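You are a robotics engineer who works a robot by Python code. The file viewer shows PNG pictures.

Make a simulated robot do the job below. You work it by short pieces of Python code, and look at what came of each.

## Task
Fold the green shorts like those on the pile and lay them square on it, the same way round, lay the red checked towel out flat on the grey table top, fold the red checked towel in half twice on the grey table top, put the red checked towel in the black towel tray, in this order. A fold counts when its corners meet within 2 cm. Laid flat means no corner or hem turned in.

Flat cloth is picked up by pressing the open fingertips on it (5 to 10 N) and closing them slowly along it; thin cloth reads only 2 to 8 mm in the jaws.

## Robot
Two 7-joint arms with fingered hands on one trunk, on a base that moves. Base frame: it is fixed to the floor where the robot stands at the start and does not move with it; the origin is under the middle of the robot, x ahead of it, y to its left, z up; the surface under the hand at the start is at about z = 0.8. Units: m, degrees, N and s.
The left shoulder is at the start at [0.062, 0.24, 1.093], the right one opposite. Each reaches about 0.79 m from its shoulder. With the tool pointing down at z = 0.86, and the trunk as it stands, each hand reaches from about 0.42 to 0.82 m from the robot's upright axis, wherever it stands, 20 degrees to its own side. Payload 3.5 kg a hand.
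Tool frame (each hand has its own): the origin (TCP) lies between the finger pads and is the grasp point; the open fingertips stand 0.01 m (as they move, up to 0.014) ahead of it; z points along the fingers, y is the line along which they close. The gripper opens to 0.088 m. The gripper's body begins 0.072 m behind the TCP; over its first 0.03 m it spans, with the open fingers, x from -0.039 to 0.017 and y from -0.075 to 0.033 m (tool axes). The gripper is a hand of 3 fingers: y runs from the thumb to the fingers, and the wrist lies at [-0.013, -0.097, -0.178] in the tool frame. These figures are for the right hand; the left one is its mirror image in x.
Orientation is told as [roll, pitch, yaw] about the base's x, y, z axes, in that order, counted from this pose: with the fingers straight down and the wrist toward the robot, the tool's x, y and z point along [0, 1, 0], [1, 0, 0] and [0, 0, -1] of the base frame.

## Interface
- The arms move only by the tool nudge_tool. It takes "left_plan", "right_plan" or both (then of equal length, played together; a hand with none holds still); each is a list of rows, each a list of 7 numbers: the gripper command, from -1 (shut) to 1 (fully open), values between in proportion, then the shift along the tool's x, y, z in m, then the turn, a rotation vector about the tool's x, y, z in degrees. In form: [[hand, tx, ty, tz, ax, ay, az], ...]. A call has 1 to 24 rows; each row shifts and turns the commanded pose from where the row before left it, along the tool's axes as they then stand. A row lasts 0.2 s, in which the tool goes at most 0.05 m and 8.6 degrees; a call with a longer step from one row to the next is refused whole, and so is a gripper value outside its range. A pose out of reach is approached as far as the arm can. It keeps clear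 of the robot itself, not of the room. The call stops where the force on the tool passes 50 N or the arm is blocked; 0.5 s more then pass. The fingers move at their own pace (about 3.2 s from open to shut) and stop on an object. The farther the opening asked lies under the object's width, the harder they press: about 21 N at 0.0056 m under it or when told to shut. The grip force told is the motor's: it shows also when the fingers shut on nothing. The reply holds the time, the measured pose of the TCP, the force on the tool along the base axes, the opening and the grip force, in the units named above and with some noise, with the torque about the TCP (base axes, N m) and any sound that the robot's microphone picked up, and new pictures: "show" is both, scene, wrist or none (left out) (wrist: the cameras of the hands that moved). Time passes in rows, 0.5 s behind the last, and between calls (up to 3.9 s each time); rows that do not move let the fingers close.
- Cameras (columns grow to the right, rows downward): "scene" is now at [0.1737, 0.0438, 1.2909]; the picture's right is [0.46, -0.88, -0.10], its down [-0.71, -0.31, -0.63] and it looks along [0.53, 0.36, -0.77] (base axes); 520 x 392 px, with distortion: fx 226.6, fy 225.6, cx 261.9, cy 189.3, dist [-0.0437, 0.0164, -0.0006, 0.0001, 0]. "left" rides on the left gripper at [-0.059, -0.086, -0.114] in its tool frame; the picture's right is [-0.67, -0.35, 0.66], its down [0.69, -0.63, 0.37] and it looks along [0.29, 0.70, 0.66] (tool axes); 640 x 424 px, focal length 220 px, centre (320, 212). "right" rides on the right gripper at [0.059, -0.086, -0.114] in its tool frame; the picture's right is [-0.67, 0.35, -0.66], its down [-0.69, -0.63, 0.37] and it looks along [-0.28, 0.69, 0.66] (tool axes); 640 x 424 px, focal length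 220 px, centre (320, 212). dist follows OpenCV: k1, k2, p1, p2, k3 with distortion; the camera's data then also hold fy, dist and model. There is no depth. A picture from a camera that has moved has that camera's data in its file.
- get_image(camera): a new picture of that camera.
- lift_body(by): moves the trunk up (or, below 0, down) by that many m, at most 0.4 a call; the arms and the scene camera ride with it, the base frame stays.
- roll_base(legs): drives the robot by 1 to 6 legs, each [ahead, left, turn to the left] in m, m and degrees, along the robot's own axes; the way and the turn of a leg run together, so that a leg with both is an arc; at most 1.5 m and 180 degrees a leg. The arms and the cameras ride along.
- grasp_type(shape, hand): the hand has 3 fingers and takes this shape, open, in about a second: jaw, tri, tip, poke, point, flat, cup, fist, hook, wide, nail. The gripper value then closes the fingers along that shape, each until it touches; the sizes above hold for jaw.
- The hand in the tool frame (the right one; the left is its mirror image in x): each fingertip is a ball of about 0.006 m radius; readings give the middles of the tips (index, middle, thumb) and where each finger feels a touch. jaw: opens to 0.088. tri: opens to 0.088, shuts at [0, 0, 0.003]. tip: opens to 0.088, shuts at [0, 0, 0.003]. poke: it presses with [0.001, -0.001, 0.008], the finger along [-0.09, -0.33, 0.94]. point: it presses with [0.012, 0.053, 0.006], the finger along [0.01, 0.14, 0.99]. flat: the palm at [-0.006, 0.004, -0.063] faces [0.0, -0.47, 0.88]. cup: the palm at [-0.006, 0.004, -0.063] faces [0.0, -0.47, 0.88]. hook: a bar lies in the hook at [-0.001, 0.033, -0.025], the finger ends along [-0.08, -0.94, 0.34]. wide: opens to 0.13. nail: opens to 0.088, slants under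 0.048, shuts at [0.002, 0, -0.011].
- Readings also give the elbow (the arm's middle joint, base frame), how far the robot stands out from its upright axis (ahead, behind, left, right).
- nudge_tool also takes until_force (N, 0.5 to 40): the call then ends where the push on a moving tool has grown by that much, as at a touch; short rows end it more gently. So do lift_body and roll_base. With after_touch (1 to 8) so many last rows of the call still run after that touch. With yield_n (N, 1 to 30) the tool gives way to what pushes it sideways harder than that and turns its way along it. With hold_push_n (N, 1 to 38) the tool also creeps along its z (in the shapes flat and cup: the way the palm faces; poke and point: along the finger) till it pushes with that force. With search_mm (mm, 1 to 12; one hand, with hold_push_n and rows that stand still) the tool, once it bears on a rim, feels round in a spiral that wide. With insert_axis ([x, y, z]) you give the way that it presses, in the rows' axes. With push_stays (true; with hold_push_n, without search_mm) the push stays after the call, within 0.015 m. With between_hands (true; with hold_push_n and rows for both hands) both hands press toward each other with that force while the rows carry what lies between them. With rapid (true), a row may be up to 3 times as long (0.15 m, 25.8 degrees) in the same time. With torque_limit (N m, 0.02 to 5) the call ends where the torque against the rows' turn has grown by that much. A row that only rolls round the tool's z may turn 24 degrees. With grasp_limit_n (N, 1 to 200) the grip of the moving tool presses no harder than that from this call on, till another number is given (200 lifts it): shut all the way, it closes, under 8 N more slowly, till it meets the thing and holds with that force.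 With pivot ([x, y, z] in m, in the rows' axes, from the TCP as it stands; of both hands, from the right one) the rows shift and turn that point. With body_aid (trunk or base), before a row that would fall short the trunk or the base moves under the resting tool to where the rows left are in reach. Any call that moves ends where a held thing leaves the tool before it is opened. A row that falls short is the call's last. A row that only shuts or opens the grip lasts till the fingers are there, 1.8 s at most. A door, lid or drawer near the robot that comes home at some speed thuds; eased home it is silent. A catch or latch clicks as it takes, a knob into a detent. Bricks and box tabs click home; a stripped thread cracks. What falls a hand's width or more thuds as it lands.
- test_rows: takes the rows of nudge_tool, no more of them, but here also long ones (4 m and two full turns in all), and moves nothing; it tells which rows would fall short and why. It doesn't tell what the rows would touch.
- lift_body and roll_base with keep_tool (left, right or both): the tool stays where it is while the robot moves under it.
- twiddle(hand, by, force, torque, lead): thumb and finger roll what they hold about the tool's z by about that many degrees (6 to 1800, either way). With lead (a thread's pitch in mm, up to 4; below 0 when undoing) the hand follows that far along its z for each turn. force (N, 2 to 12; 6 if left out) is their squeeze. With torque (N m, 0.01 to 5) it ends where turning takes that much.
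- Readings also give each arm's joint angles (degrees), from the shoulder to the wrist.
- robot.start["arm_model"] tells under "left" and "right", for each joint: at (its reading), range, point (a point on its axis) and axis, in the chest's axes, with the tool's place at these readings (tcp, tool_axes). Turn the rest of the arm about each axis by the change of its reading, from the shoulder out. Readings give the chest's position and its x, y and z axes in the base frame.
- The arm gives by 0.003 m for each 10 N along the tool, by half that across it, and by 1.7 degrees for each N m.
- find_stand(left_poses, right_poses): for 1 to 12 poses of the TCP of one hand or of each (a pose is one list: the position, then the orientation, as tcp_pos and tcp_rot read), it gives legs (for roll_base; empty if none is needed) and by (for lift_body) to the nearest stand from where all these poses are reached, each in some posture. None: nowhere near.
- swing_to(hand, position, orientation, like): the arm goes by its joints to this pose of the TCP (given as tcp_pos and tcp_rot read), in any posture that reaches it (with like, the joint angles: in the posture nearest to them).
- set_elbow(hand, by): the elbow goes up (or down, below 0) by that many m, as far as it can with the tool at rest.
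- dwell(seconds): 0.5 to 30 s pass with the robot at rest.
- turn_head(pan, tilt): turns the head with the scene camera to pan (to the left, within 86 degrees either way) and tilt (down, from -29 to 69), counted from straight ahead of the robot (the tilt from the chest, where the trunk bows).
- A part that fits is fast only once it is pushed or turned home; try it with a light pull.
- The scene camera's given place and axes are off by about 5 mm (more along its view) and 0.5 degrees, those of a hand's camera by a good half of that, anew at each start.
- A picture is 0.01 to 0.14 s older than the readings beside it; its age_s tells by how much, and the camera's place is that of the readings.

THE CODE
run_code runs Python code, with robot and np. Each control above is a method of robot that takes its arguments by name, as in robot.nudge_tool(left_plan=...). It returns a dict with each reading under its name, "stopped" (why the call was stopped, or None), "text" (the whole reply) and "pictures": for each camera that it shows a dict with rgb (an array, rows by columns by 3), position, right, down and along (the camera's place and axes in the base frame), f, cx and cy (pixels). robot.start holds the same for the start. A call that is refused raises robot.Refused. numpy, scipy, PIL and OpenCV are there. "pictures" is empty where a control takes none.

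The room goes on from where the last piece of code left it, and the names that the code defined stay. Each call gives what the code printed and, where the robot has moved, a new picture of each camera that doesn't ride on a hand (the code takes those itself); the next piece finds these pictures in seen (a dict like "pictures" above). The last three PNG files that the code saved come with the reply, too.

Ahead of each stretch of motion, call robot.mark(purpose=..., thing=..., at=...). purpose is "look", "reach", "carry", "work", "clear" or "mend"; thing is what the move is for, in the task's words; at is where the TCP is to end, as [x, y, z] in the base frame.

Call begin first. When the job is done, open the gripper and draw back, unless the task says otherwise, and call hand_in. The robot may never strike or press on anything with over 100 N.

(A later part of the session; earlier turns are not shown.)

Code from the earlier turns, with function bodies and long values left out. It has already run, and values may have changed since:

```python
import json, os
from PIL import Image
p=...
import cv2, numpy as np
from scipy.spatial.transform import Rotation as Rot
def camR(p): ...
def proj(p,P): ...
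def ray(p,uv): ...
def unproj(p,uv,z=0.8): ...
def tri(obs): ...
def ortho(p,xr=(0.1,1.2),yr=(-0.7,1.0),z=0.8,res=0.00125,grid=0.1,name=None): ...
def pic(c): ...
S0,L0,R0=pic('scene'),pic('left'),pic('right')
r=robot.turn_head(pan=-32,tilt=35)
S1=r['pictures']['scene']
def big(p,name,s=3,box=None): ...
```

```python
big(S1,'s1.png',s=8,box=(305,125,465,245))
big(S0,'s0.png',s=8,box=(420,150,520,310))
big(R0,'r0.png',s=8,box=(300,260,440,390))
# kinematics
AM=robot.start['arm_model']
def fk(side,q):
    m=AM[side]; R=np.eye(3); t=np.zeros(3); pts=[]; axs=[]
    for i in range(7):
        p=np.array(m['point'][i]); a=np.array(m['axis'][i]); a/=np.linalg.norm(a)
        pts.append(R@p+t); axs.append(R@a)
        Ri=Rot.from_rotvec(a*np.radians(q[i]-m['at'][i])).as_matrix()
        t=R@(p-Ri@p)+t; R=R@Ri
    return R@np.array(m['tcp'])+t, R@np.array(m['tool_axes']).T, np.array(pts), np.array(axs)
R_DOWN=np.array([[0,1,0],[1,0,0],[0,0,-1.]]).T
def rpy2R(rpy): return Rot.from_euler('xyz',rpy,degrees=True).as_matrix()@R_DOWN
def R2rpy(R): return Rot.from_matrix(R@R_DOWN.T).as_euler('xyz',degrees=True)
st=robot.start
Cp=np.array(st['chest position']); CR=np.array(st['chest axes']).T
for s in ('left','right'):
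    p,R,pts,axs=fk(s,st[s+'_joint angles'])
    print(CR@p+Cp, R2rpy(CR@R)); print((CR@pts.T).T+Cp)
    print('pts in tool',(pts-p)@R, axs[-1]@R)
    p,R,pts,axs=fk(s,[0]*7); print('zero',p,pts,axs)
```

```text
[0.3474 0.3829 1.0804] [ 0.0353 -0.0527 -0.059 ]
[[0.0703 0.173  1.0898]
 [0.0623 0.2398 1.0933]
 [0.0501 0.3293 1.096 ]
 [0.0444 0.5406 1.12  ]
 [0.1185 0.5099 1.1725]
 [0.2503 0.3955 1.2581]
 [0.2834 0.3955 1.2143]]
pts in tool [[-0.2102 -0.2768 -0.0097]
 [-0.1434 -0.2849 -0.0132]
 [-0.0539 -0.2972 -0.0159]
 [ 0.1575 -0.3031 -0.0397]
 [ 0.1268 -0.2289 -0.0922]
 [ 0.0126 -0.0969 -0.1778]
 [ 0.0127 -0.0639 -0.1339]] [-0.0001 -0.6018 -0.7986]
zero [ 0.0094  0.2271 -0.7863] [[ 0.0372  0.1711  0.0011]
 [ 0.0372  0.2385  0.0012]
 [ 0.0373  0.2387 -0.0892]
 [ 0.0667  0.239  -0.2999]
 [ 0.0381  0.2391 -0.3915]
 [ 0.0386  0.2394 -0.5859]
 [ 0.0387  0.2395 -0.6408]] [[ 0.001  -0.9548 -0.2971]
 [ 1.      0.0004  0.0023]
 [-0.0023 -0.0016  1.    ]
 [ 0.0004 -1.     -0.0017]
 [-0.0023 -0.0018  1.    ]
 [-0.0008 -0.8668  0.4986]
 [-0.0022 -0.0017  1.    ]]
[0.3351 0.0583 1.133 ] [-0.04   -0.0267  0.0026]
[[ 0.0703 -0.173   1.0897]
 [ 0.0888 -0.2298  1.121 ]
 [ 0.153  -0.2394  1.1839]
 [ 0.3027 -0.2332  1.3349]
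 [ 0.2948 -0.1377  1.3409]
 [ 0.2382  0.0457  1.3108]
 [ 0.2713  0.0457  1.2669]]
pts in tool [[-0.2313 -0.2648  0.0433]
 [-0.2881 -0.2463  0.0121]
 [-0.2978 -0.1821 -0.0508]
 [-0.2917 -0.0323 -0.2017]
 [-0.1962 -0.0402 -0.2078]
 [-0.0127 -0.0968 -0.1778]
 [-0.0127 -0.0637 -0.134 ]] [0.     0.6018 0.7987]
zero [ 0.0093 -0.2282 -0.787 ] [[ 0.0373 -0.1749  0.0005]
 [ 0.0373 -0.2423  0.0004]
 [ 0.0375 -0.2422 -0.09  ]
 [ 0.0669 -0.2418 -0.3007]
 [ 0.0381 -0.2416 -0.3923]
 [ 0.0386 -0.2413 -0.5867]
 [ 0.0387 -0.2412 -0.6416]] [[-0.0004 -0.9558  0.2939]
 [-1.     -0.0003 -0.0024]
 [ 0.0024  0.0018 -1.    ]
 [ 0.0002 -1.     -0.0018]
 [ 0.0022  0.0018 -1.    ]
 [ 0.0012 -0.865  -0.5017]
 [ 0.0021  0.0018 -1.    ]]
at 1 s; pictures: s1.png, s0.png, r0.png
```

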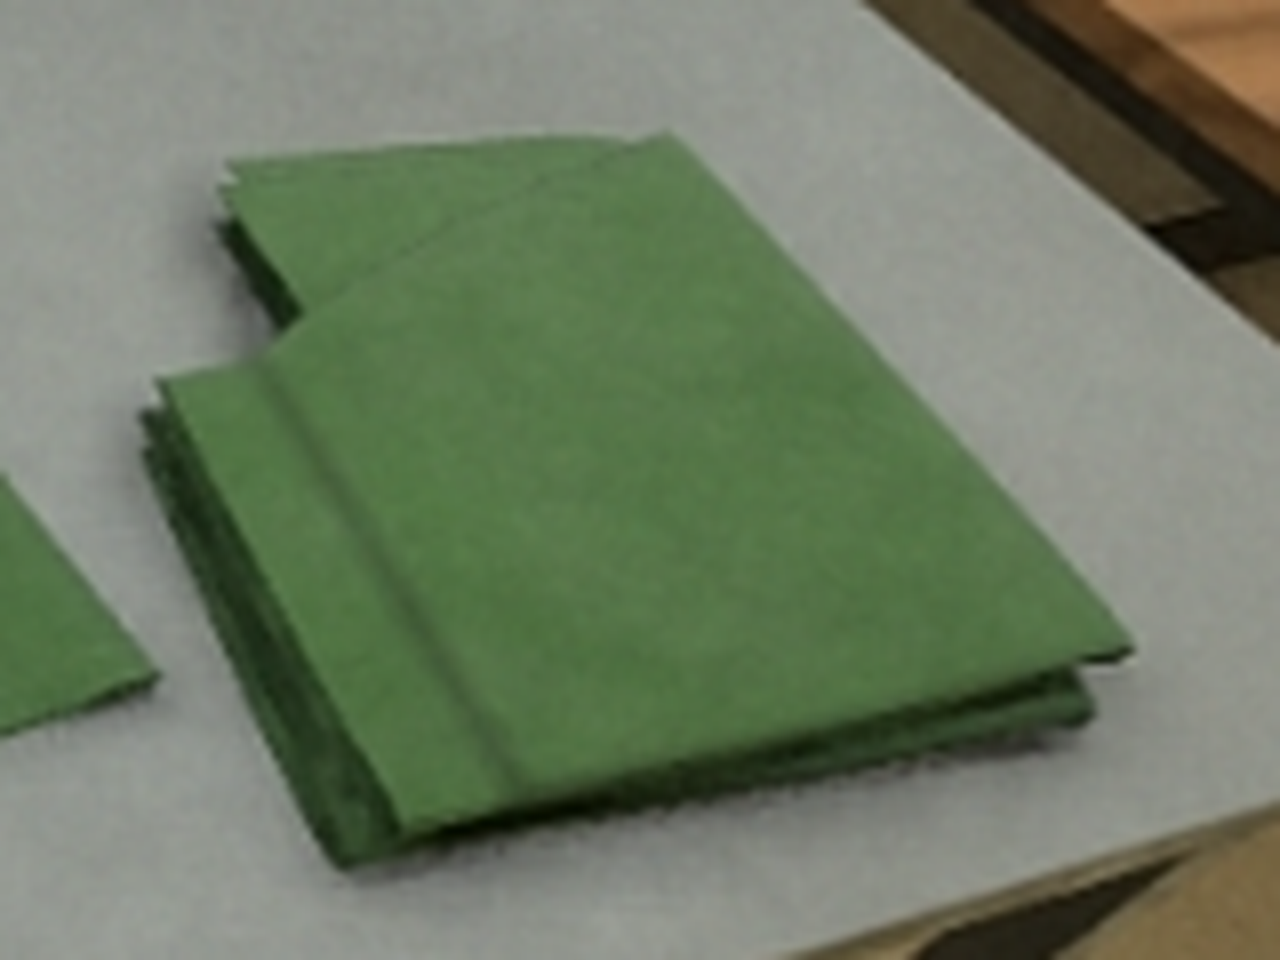

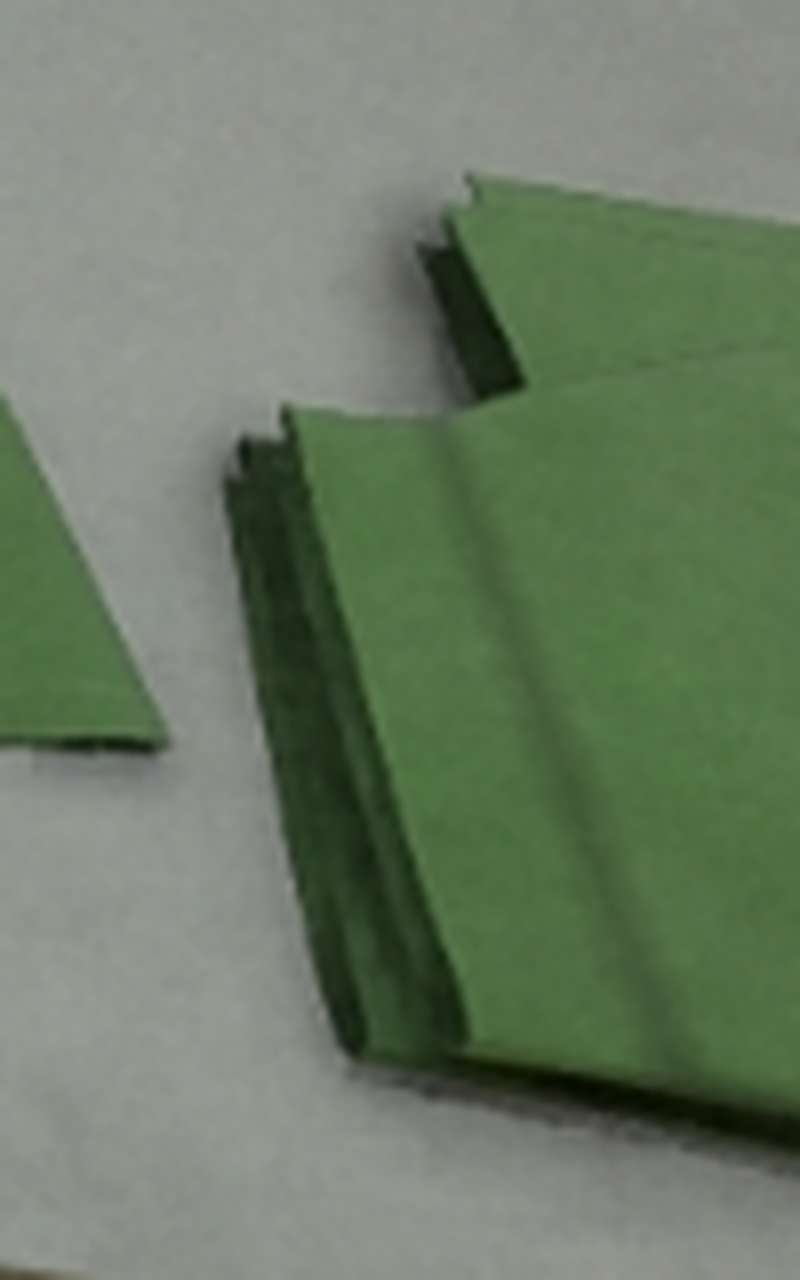

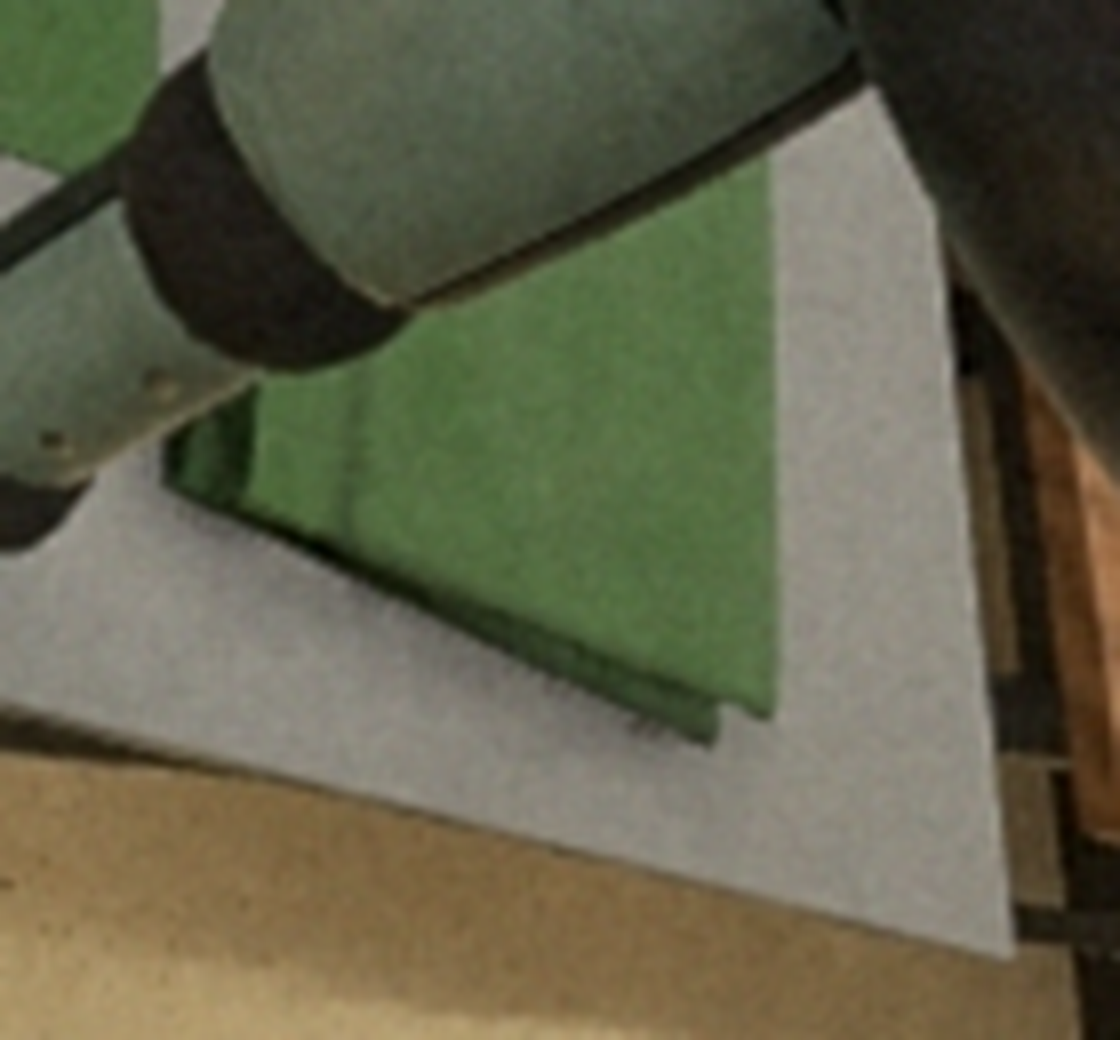

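```python
def cp(uv,off,s): return (np.array(uv)+0.5)/s+np.array(off)-0.5
a=lambda uv:(S1,cp(uv,(305,125),8)); b=lambda uv:(S0,cp(uv,(420,150),8)); c=lambda uv:(R0,cp(uv,(300,260),8))
print(S1['position'],S0['position'],R0['position'])
print('waist near',tri([a((405,835)),b((470,1043)),c((243,505))]))
print('fold near',tri([a((1133,650)),c((770,718))]))
print('lower waist near',tri([a((340,868)),b((350,1055)),c((166,482))]))
print('lower fold near',tri([a((1093,718)),c((712,745))]))
print('table corner',tri([(S1,cp((1543,628),(0,0),3)),c((1013,957))]))
print('waist far',tri([a((160,378)),b((287,403))]))
print('hem far',tri([a((228,163)),b((472,173))]))
print('hemR out',tri([a((160,678)),b((168,743))]))
for z in (0.83,0.84,0.85,0.86):
    P=unproj(S1,[a(u)[1] for u in [(160,378),(405,835),(1133,650),(668,130),(228,163),(218,187),(300,315)]],z)
    print(z,P[:,:2].round(3).tolist())
def avgpic(c,n=8):
    ps=[pic(c) for i in range(n)]
    p=dict(ps[-1]); p['rgb']=np.mean([q['rgb'].astype(float) for q in ps],0).round().astype(np.uint8); return p
S1=avgpic('scene',12)
im=S1['rgb'][125:245,305:465].astype(float)
im=np.clip((im/255)**0.6*300-30,0,255).astype(np.uint8)
Image.fromarray(im).resize((1280,960),Image.BICUBIC).save('s1.png')
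L0=avgpic('left');R0=avgpic('right')
big(L0,'l0.png',s=4,box=(290,0,640,360))
```

```text
[0.1864 0.002  1.2921] [0.1737 0.0438 1.2909] [0.252  0.1192 1.2454]
waist near (array([ 0.4506, -0.2129,  0.8375]), [0.0023, 0.002, 0.0015])
fold near (array([ 0.5142, -0.4653,  0.8379]), [0.0023, 0.0023])
lower waist near (array([ 0.4516, -0.2014,  0.8146]), [0.0029, 0.0023, 0.001])
lower fold near (array([ 0.498 , -0.4519,  0.8251]), [0.0015, 0.0015])
table corner (array([ 0.5196, -0.665 ,  0.8161]), [0.0016, 0.0016])
waist far (array([ 0.6828, -0.196 ,  0.7911]), [0.0012, 0.0012])
hem far (array([ 0.8091, -0.2478,  0.7966]), [0.0012, 0.0012])
hemR out (array([ 0.5583, -0.1789,  0.7651]), [0.0009, 0.0009])
0.83 [[0.646, -0.181], [0.457, -0.219], [0.523, -0.475], [0.792, -0.422], [0.769, -0.231], [0.754, -0.224], [0.679, -0.239]]
0.84 [[0.636, -0.177], [0.451, -0.214], [0.515, -0.465], [0.779, -0.413], [0.756, -0.226], [0.741, -0.219], [0.668, -0.234]]
0.85 [[0.626, -0.173], [0.445, -0.209], [0.508, -0.455], [0.766, -0.403], [0.744, -0.221], [0.729, -0.214], [0.658, -0.229]]
0.86 [[0.616, -0.169], [0.439, -0.205], [0.501, -0.444], [0.753, -0.394], [0.731, -0.216], [0.717, -0.209], [0.647, -0.224]]
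at 1 s; pictures: s1.png, l0.png
```

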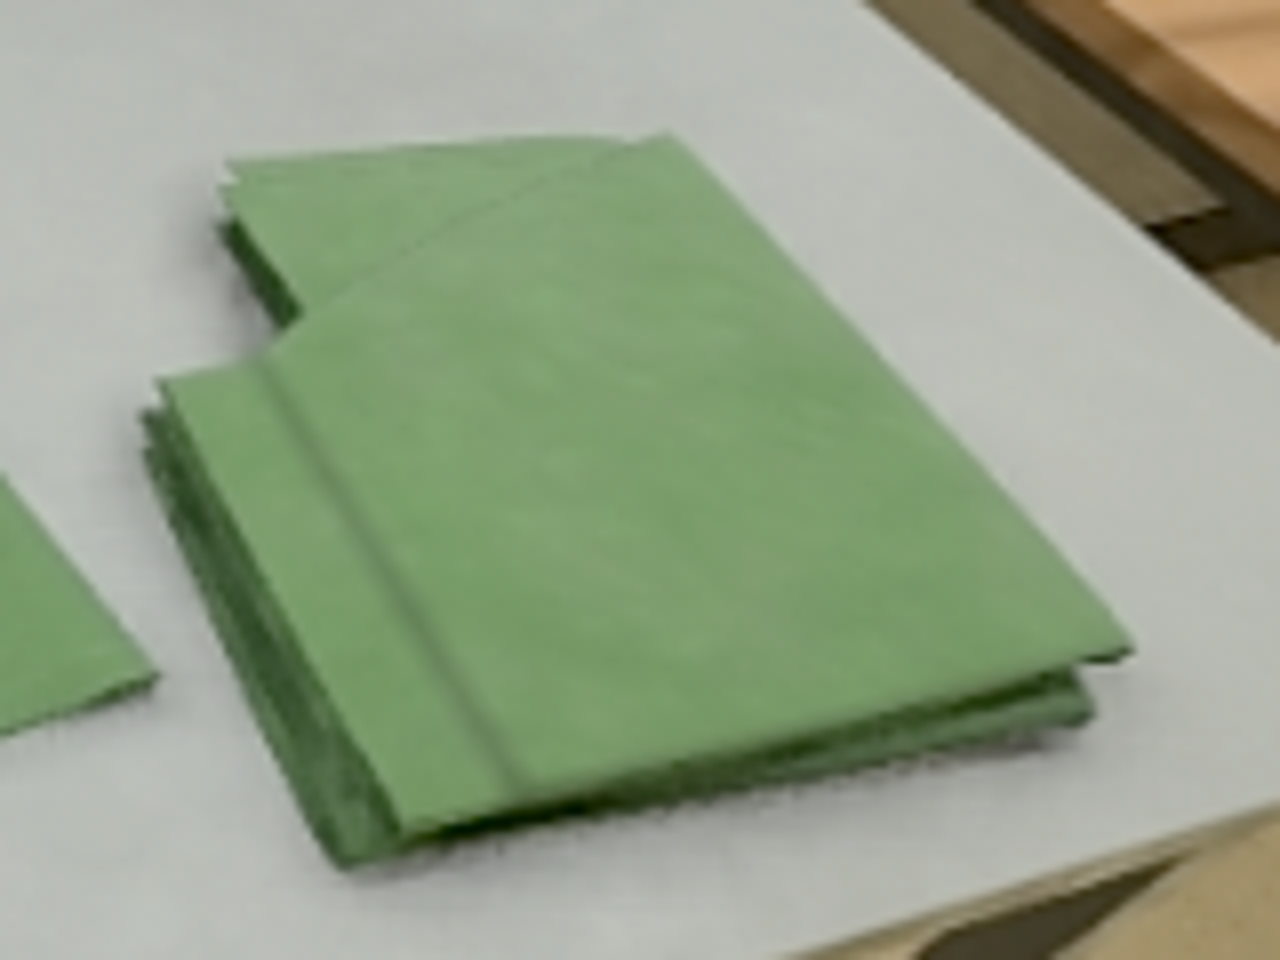

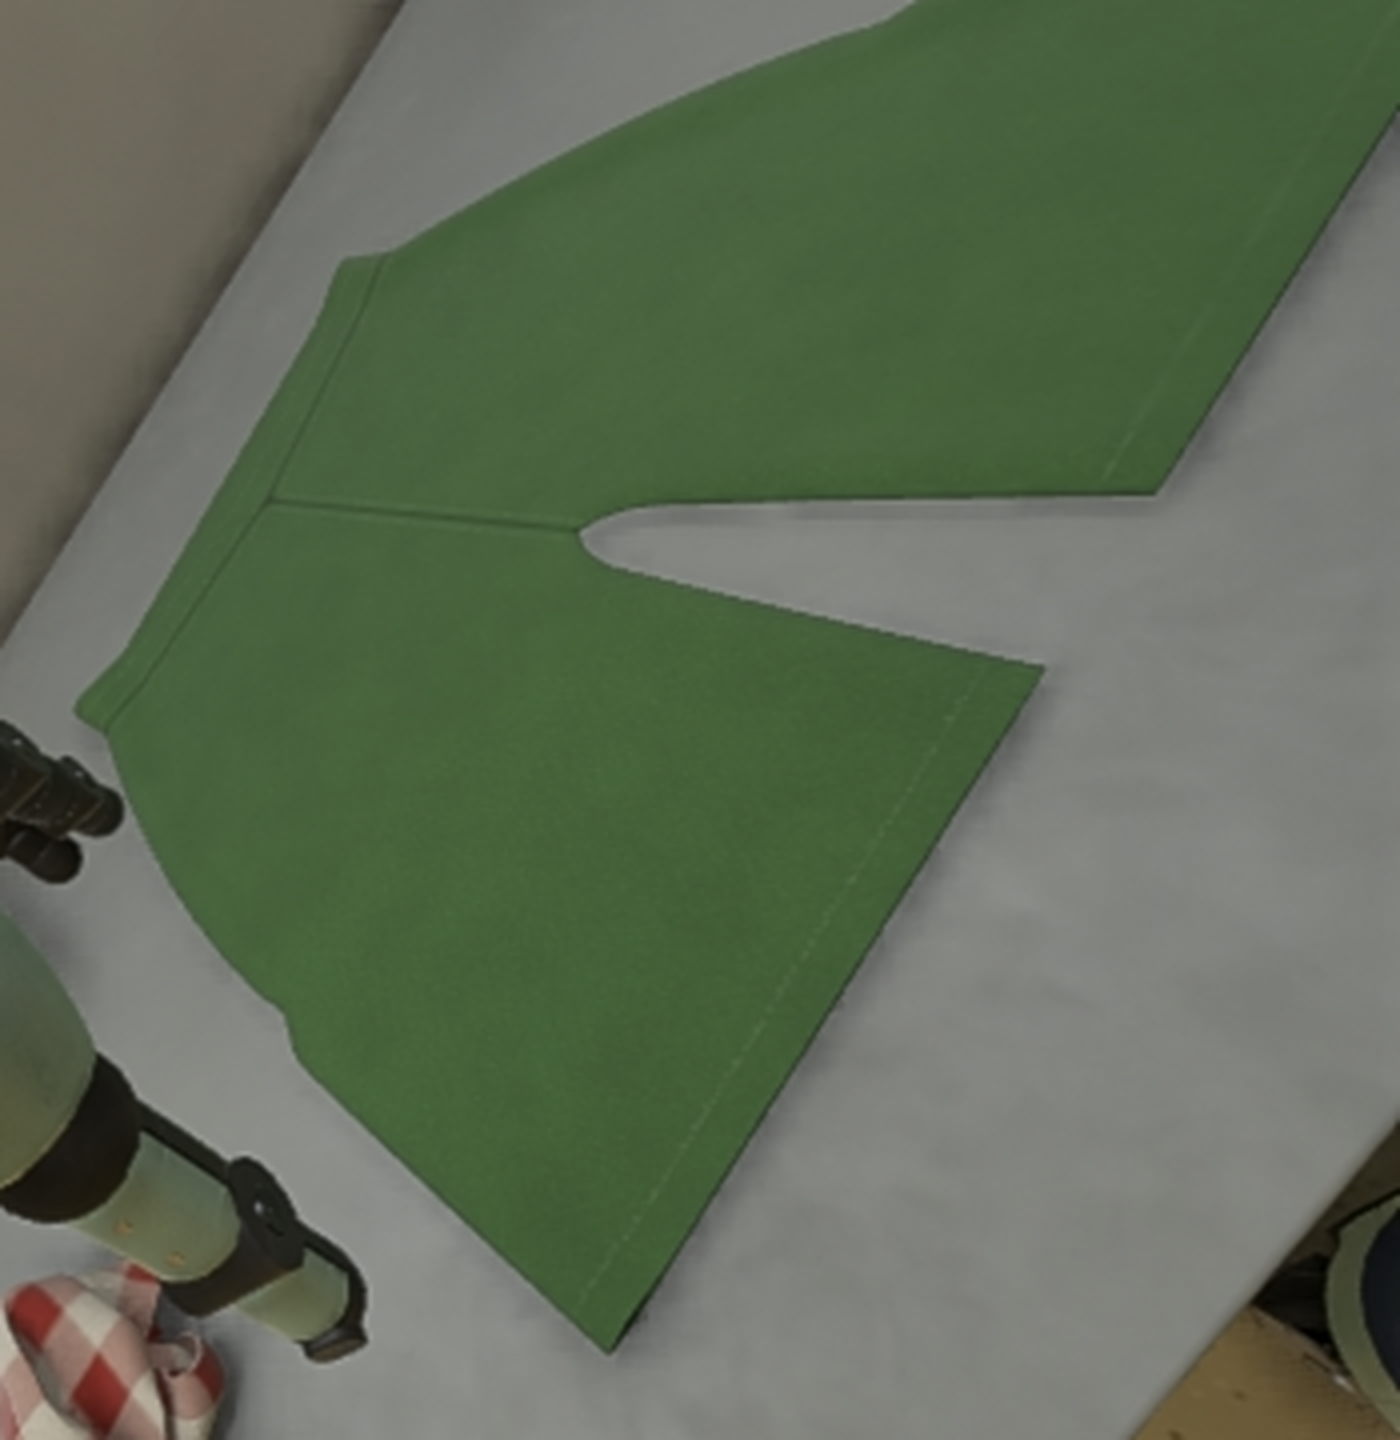

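```python
def gmask(p):
    im=p['rgb'].astype(float); 
    return (im[...,1]-0.5*(im[...,0]+im[...,2]))/(im.sum(-1)/3+10)
def outline(p,z,thr=0.2):
    g=cv2.resize(gmask(p).astype(np.float32),None,fx=4,fy=4,interpolation=cv2.INTER_CUBIC)
    m=(g>thr).astype(np.uint8)
    cs,_=cv2.findContours(m,cv2.RETR_EXTERNAL,cv2.CHAIN_APPROX_NONE)
    out=[]
    for c_ in cs:
        if cv2.contourArea(c_)>3000: out.append(unproj(p,(c_[:,0,:]+0.5)/4-0.5,z))
    return out
def plot(curves,xr,yr,res=0.0007,name='plot.png',th=0,grid=0.05):
    H=int((xr[1]-xr[0])/res);W=int((yr[1]-yr[0])/res); im=np.full((H,W,3),255,np.uint8)
    for x in np.arange(np.ceil(xr[0]/grid)*grid,xr[1],grid):
        r=int(round((xr[1]-x)/res)); cv2.line(im,(0,r),(W,r),(220,220,220),1); cv2.putText(im,'%.2f'%x,(2,r-2),0,0.4,(0,0,0),1)
    for y in np.arange(np.ceil(yr[0]/grid)*grid,yr[1],grid):
        c=int(round((yr[1]-y)/res)); cv2.line(im,(c,0),(c,H),(220,220,220),1); cv2.putText(im,'%.2f'%y,(c+2,12),0,0.4,(0,0,0),1)
    c_,s_=np.cos(np.radians(th)),np.sin(np.radians(th))
    for P,col in curves:
        u=P[:,0]*c_+P[:,1]*s_; v=-P[:,0]*s_+P[:,1]*c_
        cv2.polylines(im,[np.c_[(yr[1]-v)/res,(xr[1]-u)/res].round().astype(np.int32)],False,col,1)
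    Image.fromarray(im).save(name)
cur=[]
for p,col in ((S0,(255,0,0)),(S1,(255,128,0)),(L0,(0,0,255)),(R0,(0,160,0))):
    cur+=[(o,col) for o in outline(p,0.817)]
plot(cur,(0.25,0.95),(-0.7,0.35),th=19.5)
```

```text
at 1 s; pictures: plot.png
```

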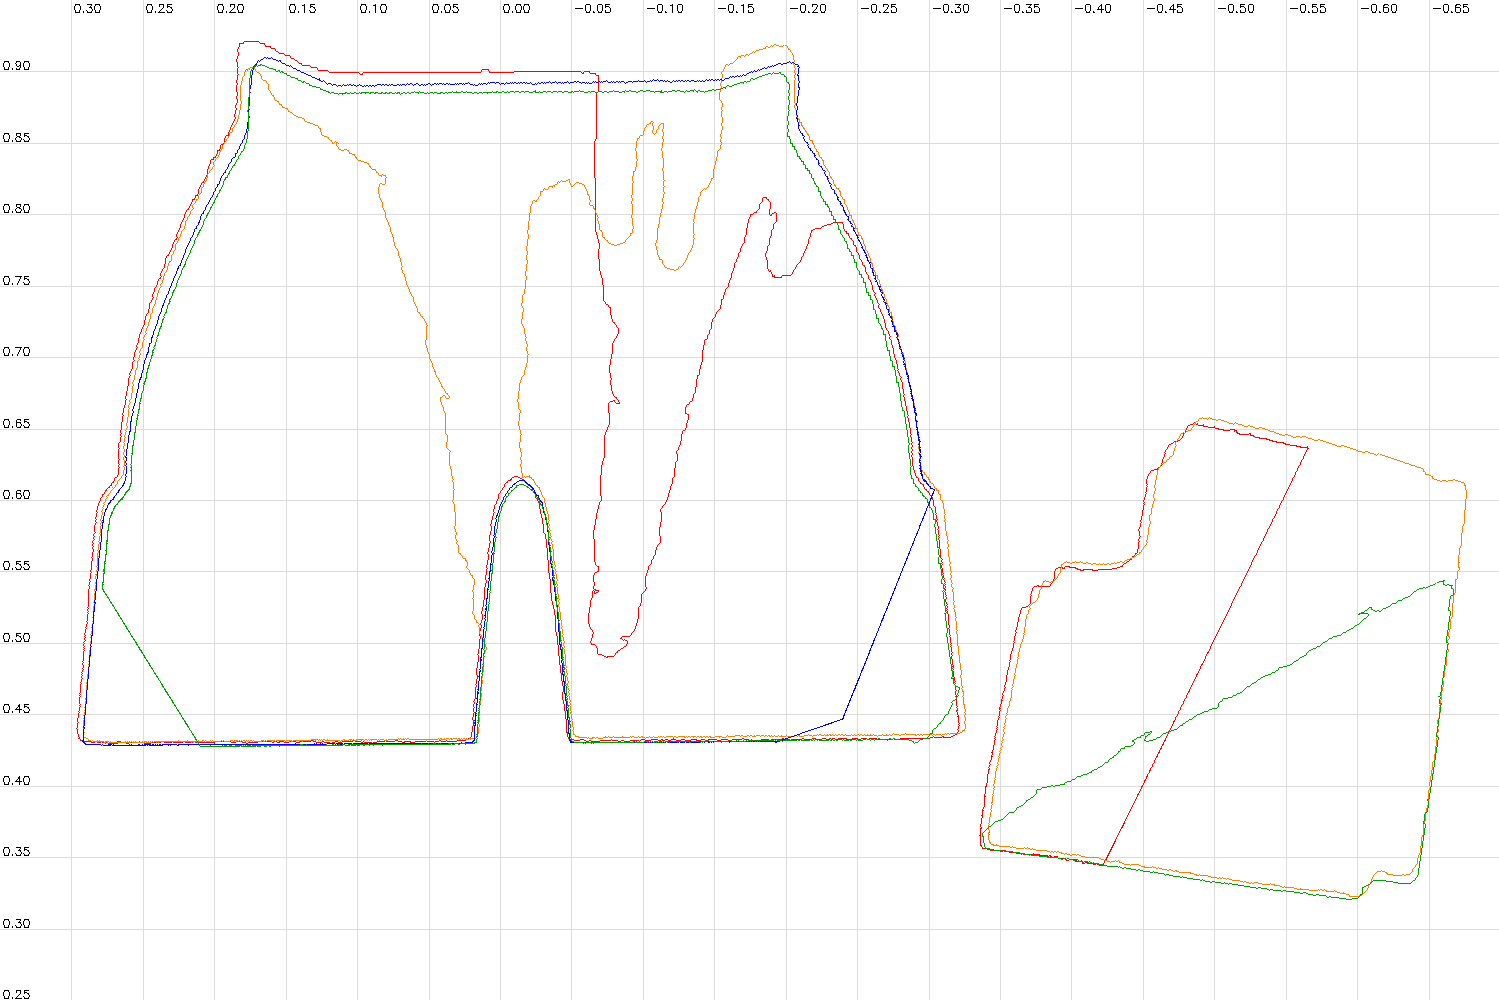

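```python
last=r
def pose(rd,s): return np.array(rd[s+'_tcp_pos']), rpy2R(rd[s+'_tcp_rot'])
def row(g,p0,R0_,p1,R1): return [float(g)]+list(map(float,R0_.T@(np.array(p1)-p0)))+list(map(float,Rot.from_matrix(R0_.T@R1).as_rotvec(degrees=True)))
p0,Rr=pose(last,'right')
for x in (0.72,0.76,0.80,0.85,0.9,0.95,1.0):
    t=robot.test_rows(right_plan=[row(1,p0,Rr,[0.5,-0.2,1.0],R_DOWN),row(1,np.array([0.5,-0.2,1.0]),R_DOWN,[x,-0.24,0.82],R_DOWN)])
    print(x,t['text'])
    f=robot.find_stand(right_poses=[[x,-0.24,0.82,0,0,0]])
    print('   ',f['text'])
print(t.keys(),f.keys())
```

```text
0.72 every row is in reach
right fingertips at the last pose, as now bent (base frame): [[0.768, -0.235, 0.819], [0.769, -0.249, 0.818], [0.669, -0.24, 0.82]]
    legs: [[0.075, 0.0, 0.0]]
by: 0.0
0.76 every row is in reach
right fingertips at the last pose, as now bent (base frame): [[0.808, -0.235, 0.819], [0.809, -0.249, 0.818], [0.709, -0.24, 0.82]]
    legs: [[0.075, 0.0, 0.0]]
by: -0.1
0.8 right hand would fall short: row 2 (row 2: joint 7 at its end (1 is at the shoulder); short by 0.039 m and 0.0 degrees; the last pose is in reach with the trunk moved by -0.15 m; with body_aid the robot looks for a place from which the rows are in reach)
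right fingertips at the last pose, as now bent (base frame): [[0.848, -0.235, 0.819], [0.849, -0.249, 0.818], [0.749, -0.24, 0.82]]
    legs: [[0.15, -0.075, 0.0]]
by: -0.1
0.85 right hand would fall short: row 2 (row 2: joint 7 at its end (1 is at the shoulder); short by 0.091 m and 0.0 degrees; the last pose is in reach with the trunk moved by -0.15 m; with body_aid the robot looks for a place from which the rows are in reach)
right fingertips at the last pose, as now bent (base frame): [[0.898, -0.235, 0.819], [0.899, -0.249, 0.818], [0.799, -0.24, 0.82]]
    legs: [[0.15, -0.075, 0.0]]
by: -0.1
0.9 right hand would fall short: row 2 (row 2: joint 7 at its end (1 is at the shoulder); short by 0.142 m and 0.0 degrees; no clear posture reaches the last pose from here; it does with the base 0.1 m ahead and 0.0 to the left and the trunk moved by -0.15; with body_aid the robot looks for a place from which the rows are in reach)
right fingertips at the last pose, as now bent (base frame): [[0.948, -0.235, 0.819], [0.949, -0.249, 0.818], [0.849, -0.24, 0.82]]
    legs: [[0.15, 0.0, 0.0], [0.0, 0.0, 15.0]]
by: -0.1
0.95 right hand would fall short: row 2 (row 2: joint 7 at its end (1 is at the shoulder); short by 0.193 m and 0.0 degrees; no clear posture reaches the last pose from here; it does with the base 0.2 m ahead and 0.0 to the left and the trunk moved by -0.15; with body_aid the robot looks for a place from which the rows are in reach)
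right fingertips at the last pose, as now bent (base frame): [[0.998, -0.235, 0.82], [0.999, -0.249, 0.819], [0.899, -0.24, 0.82]]
    legs: [[0.225, -0.15, 0.0], [0.0, 0.0, 15.0]]
by: -0.1
1.0 right hand would fall short: row 2 (row 2: joint 7 at its end (1 is at the shoulder); short by 0.243 m and 0.0 degrees; no clear posture reaches the last pose from here; it does with the base 0.2 m ahead and 0.0 to the left and the trunk moved by -0.15; with body_aid the robot looks for a place from which the rows are in reach)
right fingertips at the last pose, as now bent (base frame): [[1.048, -0.235, 0.82], [1.049, -0.249, 0.819], [0.949, -0.24, 0.82]]
    legs: [[0.225, -0.15, 0.0], [0.0, 0.0, 15.0]]
by: -0.1
dict_keys(['stopped', 'text', 'right hand would fall short', 'right fingertips at the last pose, as now bent (base frame)', 'pictures']) dict_keys(['stopped', 'text', 'legs', 'by', 'pictures'])
at 1 s; pictures: scene
```

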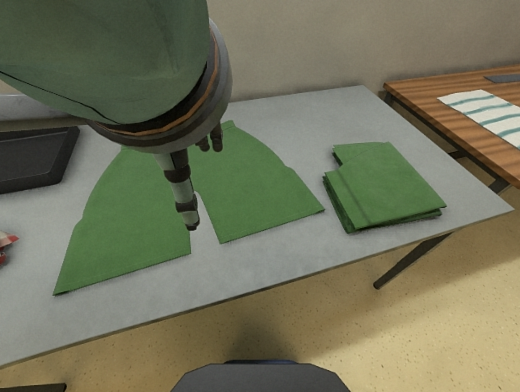

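```python
def rodr(a,t):
    K=np.array([[0,-a[2],a[1]],[a[2],0,-a[0]],[-a[1],a[0],0]]); return np.eye(3)+np.sin(t)*K+(1-np.cos(t))*K@K
KM={s:dict(P=np.array(AM[s]['point']),A=np.array(AM[s]['axis'])/np.linalg.norm(AM[s]['axis'],axis=1,keepdims=True),at=np.array(AM[s]['at']),tcp=np.array(AM[s]['tcp']),TR=Rot.from_matrix(np.array(AM[s]['tool_axes']).T).as_matrix(),lim=np.array(AM[s]['range'])) for s in AM}
def fk(side,q):
    m=KM[side]; R=np.eye(3); t=np.zeros(3); pts=np.zeros((7,3)); axs=np.zeros((7,3)); d=np.radians(np.asarray(q)-m['at'])
    for i in range(7):
        p=m['P'][i]; pts[i]=R@p+t; axs[i]=R@m['A'][i]
        Ri=rodr(m['A'][i],d[i]); t=R@(p-Ri@p)+t; R=R@Ri
    return R@m['tcp']+t, R@m['TR'], pts, axs
def logR(R):
    w=np.array([R[2,1]-R[1,2],R[0,2]-R[2,0],R[1,0]-R[0,1]])/2; s=np.linalg.norm(w); c=(np.trace(R)-1)/2
    if s<1e-6 and c<0: return Rot.from_matrix(R).as_rotvec()
    return w*(np.arctan2(s,c)/s if s>1e-9 else 1)
def ik(side,p,R,q0,it=60,center=0.0):
    lim=KM[side]['lim']; q=np.array(q0,float); mid=lim.mean(1); hw=(lim[:,1]-lim[:,0])/2
    for k in range(it):
        pp,RR,pts,axs=fk(side,q)
        e=np.r_[p-pp,0.3*logR(R@RR.T)]
        if np.linalg.norm(e)<3e-4 and (center==0 or k>8): break
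        J=np.r_[np.cross(axs,pp-pts).T,0.3*axs.T]
        Ji=J.T@np.linalg.inv(J@J.T+2e-4*np.eye(6))
        dq=Ji@e
        if center and k<it-10:
            dq+=(np.eye(7)-Ji@J)@(-center*((q-mid)/hw)**5)
        n=np.abs(dq).max()
        if n>0.35: dq*=0.35/n
        q=np.clip(q+np.degrees(dq),lim[:,0]+1,lim[:,1]-1)
    return q,np.linalg.norm(e)
CH_p=np.array([0.0334,0.0011,1.0966])+np.array([0.0024,0.002,-0.0022]); CH_R=CR.copy()
def Rz(d): return Rot.from_euler('z',d,degrees=True).as_matrix()
def Rax(a,d): return Rot.from_rotvec(np.array(a,float)/np.linalg.norm(a)*d,degrees=True).as_matrix()
def chest_of(base): 
    B=Rz(base[2]); return np.array([base[0],base[1],0])+B@CH_p, B@CH_R
def toolR(yaw,tilt=0,pitch=0):
    # yaw: direction thumb->fingers; tilt>0: fingers point to the left of that direction; pitch>0: fingers point ahead
    return Rz(yaw)@Rax([0,-1,0],pitch)@Rax([1,0,0],tilt)@R_DOWN
rng=np.random.default_rng(0)
def all_ik(side,base,p,R,n=30):
    cp_,cr=chest_of(base); pl=cr.T@(np.array(p)-cp_); Rl=cr.T@R; lim=KM[side]['lim']; out=[]
    for i in range(n):
        q,e=ik(side,pl,Rl,rng.uniform(lim[:,0],lim[:,1]),center=0.3)
        if e<1e-3:
            el=cr@fk(side,q)[2][3]+cp_
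            out.append((q.round(),el.round(3)))
    return out
def wristdist(side,base,p,R):
    cp_,cr=chest_of(base); sh=cr@np.array([0.04,0.24 if side=='left' else -0.24,0.0])+cp_
    w=np.array(p)+R@np.array([0.0127 if side=='left' else -0.0127,-0.097,-0.178]); return np.linalg.norm(w-sh)
TH=19.9
def F(u,v,z=0.82): return Rz(TH)@np.array([u,v,z])
def Fi(p): return Rz(-TH)@np.array(p)
cur=[]
for p,col in ((L0,(0,0,255)),(R0,(0,160,0))):
    cur+=[(o,col) for o in outline(p,0.817)]
plot(cur,(0.40,0.95),(-0.36,0.32),th=TH,res=0.0005,grid=0.02)
# wrist distance for far hand, in frame F
for psi in (15,25,35,45):
    for yaw,tilt in ((0,0),(0,30),(0,-30),(45,0),(45,-30),(45,-45),(90,-45),(-45,40)):
        d=[round(wristdist('right',(0.07+0.07*v0,v0,psi),[0.87,0.15,0.82],toolR(yaw,tilt)),3) for v0 in (0.0,0.1,0.2,0.3)]
        print(psi,yaw,tilt,d)
```

```text
15 0 0 [np.float64(0.672), np.float64(0.62), np.float64(0.581), np.float64(0.557)]
15 0 30 [np.float64(0.637), np.float64(0.596), np.float64(0.571), np.float64(0.562)]
15 0 -30 [np.float64(0.726), np.float64(0.664), np.float64(0.613), np.float64(0.575)]
15 45 0 [np.float64(0.675), np.float64(0.633), np.float64(0.605), np.float64(0.593)]
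15 45 -30 [np.float64(0.652), np.float64(0.599), np.float64(0.559), np.float64(0.534)]
15 45 -45 [np.float64(0.65), np.float64(0.592), np.float64(0.546), np.float64(0.517)]
15 90 -45 [np.float64(0.623), np.float64(0.581), np.float64(0.555), np.float64(0.546)]
15 -45 40 [np.float64(0.628), np.float64(0.574), np.float64(0.534), np.float64(0.51)]
25 0 0 [np.float64(0.63), np.float64(0.579), np.float64(0.542), np.float64(0.522)]
25 0 30 [np.float64(0.595), np.float64(0.557), np.float64(0.535), np.float64(0.532)]
25 0 -30 [np.float64(0.683), np.float64(0.622), np.float64(0.572), np.float64(0.536)]
25 45 0 [np.float64(0.633), np.float64(0.593), np.float64(0.568), np.float64(0.56)]
25 45 -30 [np.float64(0.61), np.float64(0.557), np.float64(0.519), np.float64(0.499)]
25 45 -45 [np.float64(0.607), np.float64(0.55), np.float64(0.507), np.float64(0.481)]
25 90 -45 [np.float64(0.582), np.float64(0.542), np.float64(0.519), np.float64(0.515)]
25 -45 40 [np.float64(0.586), np.float64(0.533), np.float64(0.495), np.float64(0.475)]
35 0 0 [np.float64(0.589), np.float64(0.54), np.float64(0.507), np.float64(0.493)]
35 0 30 [np.float64(0.557), np.float64(0.523), np.float64(0.506), np.float64(0.509)]
35 0 -30 [np.float64(0.641), np.float64(0.581), np.float64(0.534), np.float64(0.502)]
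35 45 0 [np.float64(0.594), np.float64(0.557), np.float64(0.537), np.float64(0.535)]
35 45 -30 [np.float64(0.569), np.float64(0.519), np.float64(0.485), np.float64(0.47)]
35 45 -45 [np.float64(0.566), np.float64(0.511), np.float64(0.471), np.float64(0.45)]
35 90 -45 [np.float64(0.543), np.float64(0.507), np.float64(0.49), np.float64(0.493)]
35 -45 40 [np.float64(0.546), np.float64(0.495), np.float64(0.461), np.float64(0.448)]
45 0 0 [np.float64(0.551), np.float64(0.507), np.float64(0.48), np.float64(0.472)]
45 0 30 [np.float64(0.523), np.float64(0.494), np.float64(0.485), np.float64(0.495)]
45 0 -30 [np.float64(0.601), np.float64(0.544), np.float64(0.501), np.float64(0.475)]
45 45 0 [np.float64(0.56), np.float64(0.528), np.float64(0.514), np.float64(0.519)]
45 45 -30 [np.float64(0.531), np.float64(0.485), np.float64(0.457), np.float64(0.45)]
45 45 -45 [np.float64(0.528), np.float64(0.476), np.float64(0.442), np.float64(0.429)]
45 90 -45 [np.float64(0.509), np.float64(0.479), np.float64(0.469), np.float64(0.479)]
45 -45 40 [np.float64(0.508), np.float64(0.462), np.float64(0.434), np.float64(0.429)]
at 1 s; pictures: plot.png
```

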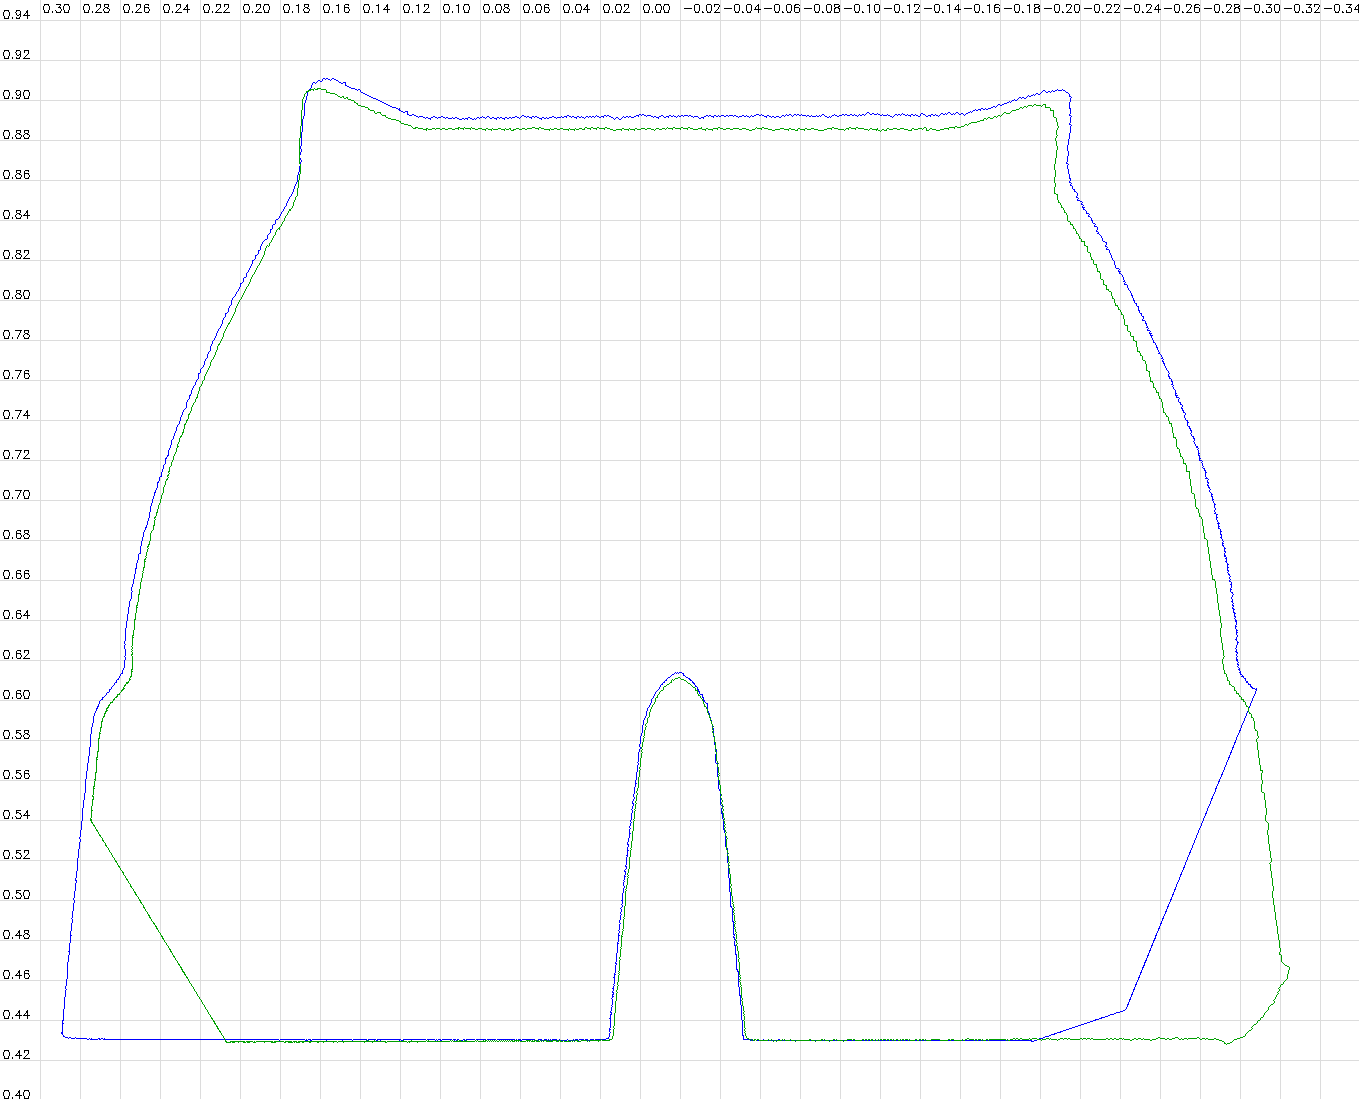

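```python
def segd(p1,q1,p2,q2,n=8):
    t=np.linspace(0,1,n)[:,None]; A=p1+(q1-p1)*t
    d=q2-p2; s=np.clip(((A-p2)@d)/(d@d+1e-12),0,1)[:,None]
    return np.linalg.norm(A-(p2+s*d),axis=1).min()
def handcaps(side,p,R):
    sx=1 if side=='right' else -1
    T=lambda a:np.array(p)+R@(np.array(a)*[sx,1,1])
    return [(T([-0.013,-0.097,-0.178]),T([-0.013,-0.04,-0.10]),0.05),(T([-0.005,0.015,-0.07]),T([0,0,-0.01]),0.03),(T([0.059,-0.09,-0.125]),T([0.07,-0.1,-0.15]),0.03)]
def armcaps(side,base,p,R,sw):
    cp_,cr=chest_of(base); sg=1 if side=='left' else -1
    S=cr@np.array([0.04,0.24*sg,0.0])+cp_; hc=handcaps(side,p,R); W=hc[0][0]; d=np.linalg.norm(W-S); e=(W-S)/d
    a,b=0.302,0.289; x=(a*a-b*b+d*d)/(2*d); h=np.sqrt(max(a*a-x*x,0))
    up=np.array([0,0,1.])-e[2]*e; up/=np.linalg.norm(up); out=np.cross(up,e)*sg
    E=S+e*x+h*(np.cos(np.radians(sw))*out+np.sin(np.radians(sw))*up)
    return [(S,E,0.06),(E,W,0.05)]+hc,d
def bodycaps(base):
    B=Rz(base[2]); o=np.array([base[0],base[1],0]); T=lambda a:o+B@np.array(a)
    return [(T([0.09,-0.03,1.30]),T([0.09,0.03,1.30]),0.10),(T([0.05,-0.06,1.08]),T([0.05,0.06,1.08]),0.12),(T([0.07,-0.05,0.9]),T([0.07,0.05,0.9]),0.125)]
def clear(A,B): return min(segd(a[0],a[1],b[0],b[1])-a[2]-b[2] for a in A for b in B)
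def evalcfg(base,pl,Rl,pr,Rr):
    best=(-9,); bc=bodycaps(base)
    Ls=[(s,)+armcaps('left',base,pl,Rl,s) for s in (-10,30,60)]; Rs=[(s,)+armcaps('right',base,pr,Rr,s) for s in (-10,30,60)]
    for sl,L,dl in Ls:
        bl=clear(L[1:],bc)
        for sr,Rc,dr in Rs:
            c=min(clear(L,Rc),bl,clear(Rc[1:],bc))
            if c>best[0]: best=(c,dl,dr,sl,sr)
    return best
u0f=lambda v0:0.07+0.07*v0
print('A end')
for psi in (30,40,50):
  for v0 in (-0.2,-0.26,-0.32,-0.38):
    s=''
    for (yl,tl),(yr,tr) in (((0,0),(0,30)),((0,-30),(0,30)),((-45,0),(0,45)),((-90,0),(90,-45)),((0,-30),(-30,45))):
        b=evalcfg((u0f(v0),v0,psi),[0.465,-0.312,0.83],toolR(yl,tl),[0.865,-0.19,0.83],toolR(yr,tr)); s+='  c%.3f l%.2f r%.3f |'%b[:3]
    print(psi,v0,s)
print('A start')
for psi in (30,40,50):
  for v0 in (0.15,0.1,0.05,0,-0.05):
    b=evalcfg((u0f(v0),v0,psi),[0.465,0.272,0.82],toolR(0),[0.865,0.15,0.82],toolR(0)); print(psi,v0,'  c%.3f l%.2f r%.3f |'%b[:3])
```

```text
A end
30 -0.2   c0.011 l0.51 r0.545 |  c0.041 l0.46 r0.545 |  c0.053 l0.50 r0.549 |  c0.093 l0.55 r0.529 |  c0.045 l0.46 r0.506 |
30 -0.26   c0.031 l0.48 r0.561 |  c0.069 l0.44 r0.561 |  c0.068 l0.47 r0.560 |  c0.108 l0.53 r0.546 |  c0.073 l0.44 r0.526 |
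30 -0.32   c0.030 l0.45 r0.582 |  c0.085 l0.42 r0.582 |  c0.074 l0.45 r0.578 |  c0.101 l0.51 r0.568 |  c0.097 l0.42 r0.552 |
30 -0.38   c0.024 l0.42 r0.609 |  c0.083 l0.40 r0.609 |  c0.074 l0.44 r0.602 |  c0.057 l0.50 r0.596 |  c0.095 l0.40 r0.583 |
40 -0.2   c-0.000 l0.53 r0.516 |  c0.031 l0.49 r0.516 |  c0.039 l0.53 r0.521 |  c0.025 l0.58 r0.500 |  c0.032 l0.49 r0.475 |
40 -0.26   c0.027 l0.50 r0.528 |  c0.057 l0.47 r0.528 |  c0.069 l0.50 r0.530 |  c0.078 l0.56 r0.513 |  c0.058 l0.47 r0.492 |
40 -0.32   c0.044 l0.48 r0.547 |  c0.092 l0.45 r0.547 |  c0.072 l0.49 r0.545 |  c0.110 l0.55 r0.532 |  c0.092 l0.45 r0.515 |
40 -0.38   c0.056 l0.46 r0.572 |  c0.110 l0.44 r0.572 |  c0.089 l0.48 r0.566 |  c0.120 l0.54 r0.558 |  c0.110 l0.44 r0.544 |
50 -0.2   c-0.021 l0.55 r0.495 |  c0.021 l0.51 r0.495 |  c0.018 l0.55 r0.503 |  c-0.046 l0.61 r0.478 |  c0.021 l0.51 r0.452 |
50 -0.26   c0.007 l0.53 r0.503 |  c0.037 l0.50 r0.503 |  c0.046 l0.53 r0.507 |  c-0.022 l0.59 r0.487 |  c0.037 l0.50 r0.464 |
50 -0.32   c0.037 l0.50 r0.518 |  c0.071 l0.48 r0.518 |  c0.073 l0.52 r0.518 |  c0.042 l0.58 r0.503 |  c0.070 l0.48 r0.484 |
50 -0.38   c0.054 l0.49 r0.539 |  c0.108 l0.48 r0.539 |  c0.087 l0.51 r0.536 |  c0.073 l0.58 r0.525 |  c0.108 l0.48 r0.510 |
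A start
30 0.15   c0.064 l0.37 r0.535 |
30 0.1   c0.086 l0.36 r0.554 |
30 0.05   c0.113 l0.36 r0.578 |
30 0   c0.140 l0.37 r0.605 |
30 -0.05   c0.168 l0.38 r0.634 |
40 0.15   c0.061 l0.41 r0.501 |
40 0.1   c0.079 l0.40 r0.518 |
40 0.05   c0.106 l0.40 r0.540 |
40 0   c0.139 l0.41 r0.565 |
40 -0.05   c0.173 l0.42 r0.594 |
50 0.15   c0.060 l0.44 r0.473 |
50 0.1   c0.076 l0.44 r0.488 |
50 0.05   c0.101 l0.44 r0.507 |
50 0   c0.132 l0.45 r0.530 |
50 -0.05   c0.168 l0.46 r0.557 |
at 1 s; pictures: none, as the robot has not moved
```

```python
def uniq(sols):
    out=[]
    for q,e in sols:
        if not any(np.abs(q-q2).max()<25 for q2,_ in out): out.append((q,e))
    return out
bs=(0.052,0.07,40); be=(0.052,-0.28,40)
for nm,side,b,p,R in (('Rstart','right',bs,[0.865,0.15,0.82],toolR(0)),('Rend','right',be,[0.865,-0.19,0.83],toolR(0,30)),('Lstart','left',bs,[0.465,0.272,0.82],toolR(0)),('Lmid','left',(0.052,-0.13,40),[0.465,-0.06,1.04],toolR(0,-30)),('Lend','left',be,[0.465,-0.312,0.83],toolR(0,-20))):
    print(nm)
    for q,e in uniq(all_ik(side,b,p,R,25)): print('   ',q,e)
```

```text
Rstart
    [  98.   62. -118.   60. -112.   47. -117.] [ 0.576 -0.03   1.13 ]
    [ 97.   9. 115.  60. -65. -49.  -4.] [0.489 0.163 1.059]
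    [  81.   65.  -84.   60. -134.   62. -127.] [ 0.577 -0.06   1.084]
    [ 55.  32.  10.  59.  29. -91.  58.] [ 0.525 -0.     0.933]
    [ 58.  51. -26.  60.  55. -84.  75.] [ 0.556 -0.056  0.984]
    [ 82.  65. -86.  60.  80. -61.  86.] [ 0.577 -0.059  1.086]
    [  55.   37.    2.   59.  162.   91. -171.] [ 0.533 -0.017  0.941]
    [ 61.  18.  39.  60.   3. -88.  39.] [0.499 0.063 0.928]
    [ 93.   7. 108.  60.  93.  53. 151.] [0.485 0.162 1.043]
Rend
    [ 96.  14. 121.  68. 121.  65. 127.] [ 0.506 -0.206  1.059]
    [ 53.  67. -42.  67.  73. -45.  78.] [ 0.556 -0.48   1.018]
    [  68.   74.  -71.   68. -118.   32. -113.] [ 0.567 -0.474  1.068]
    [  87.   74. -106.   68.   84.  -18.   88.] [ 0.573 -0.449  1.116]
    [ 47.  31.  23.  67.  46. -78.  53.] [ 0.507 -0.383  0.901]
    [ 57.  17.  50.  67.  28. -83.  35.] [ 0.49  -0.305  0.906]
    [  92.   73. -113.   68. -102.   15.  -98.] [ 0.574 -0.441  1.126]
    [  55.   68.  -45.   67. -129.   44. -124.] [ 0.558 -0.48   1.024]
Lstart
    [  39.  -14.  -30.  102.   37. -114.   43.] [0.131 0.311 0.837]
    [ 96.  25. -89. 104.  65. -71.  93.] [0.204 0.507 1.075]
    [ 36. -19. -27. 101. 138. 113. 141.] [0.129 0.281 0.838]
    [ 120.   20. -114.  103. -143.   46.  -94.] [0.231 0.453 1.186]
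Lmid
    [ 164.   17. -125.  104.   62.    9.  133.] [0.154 0.119 1.362]
    [ 154.   23. -114.  104.  -59.    8. -114.] [0.166 0.172 1.343]
    [ 161.   20. -122.  104. -139.   -6.  -21.] [0.158 0.137 1.357]
    [ 106.   22.  -63.  104. -127.   70. -119.] [0.222 0.283 1.139]
    [ 157.   22. -118.  104.  -23.    5. -146.] [0.162 0.156 1.35 ]
    [136.  29. -95. 104.  97. -31.  96.] [0.188 0.242 1.283]
Lend
    [ 64. -13. -64.  89.  49. -91.  90.] [ 0.205 -0.019  0.906]
    [ 114.   -4.  -97.   90. -146.   52.  -83.] [0.275 0.002 1.119]
at 1 s; pictures: none, as the robot has not moved
```

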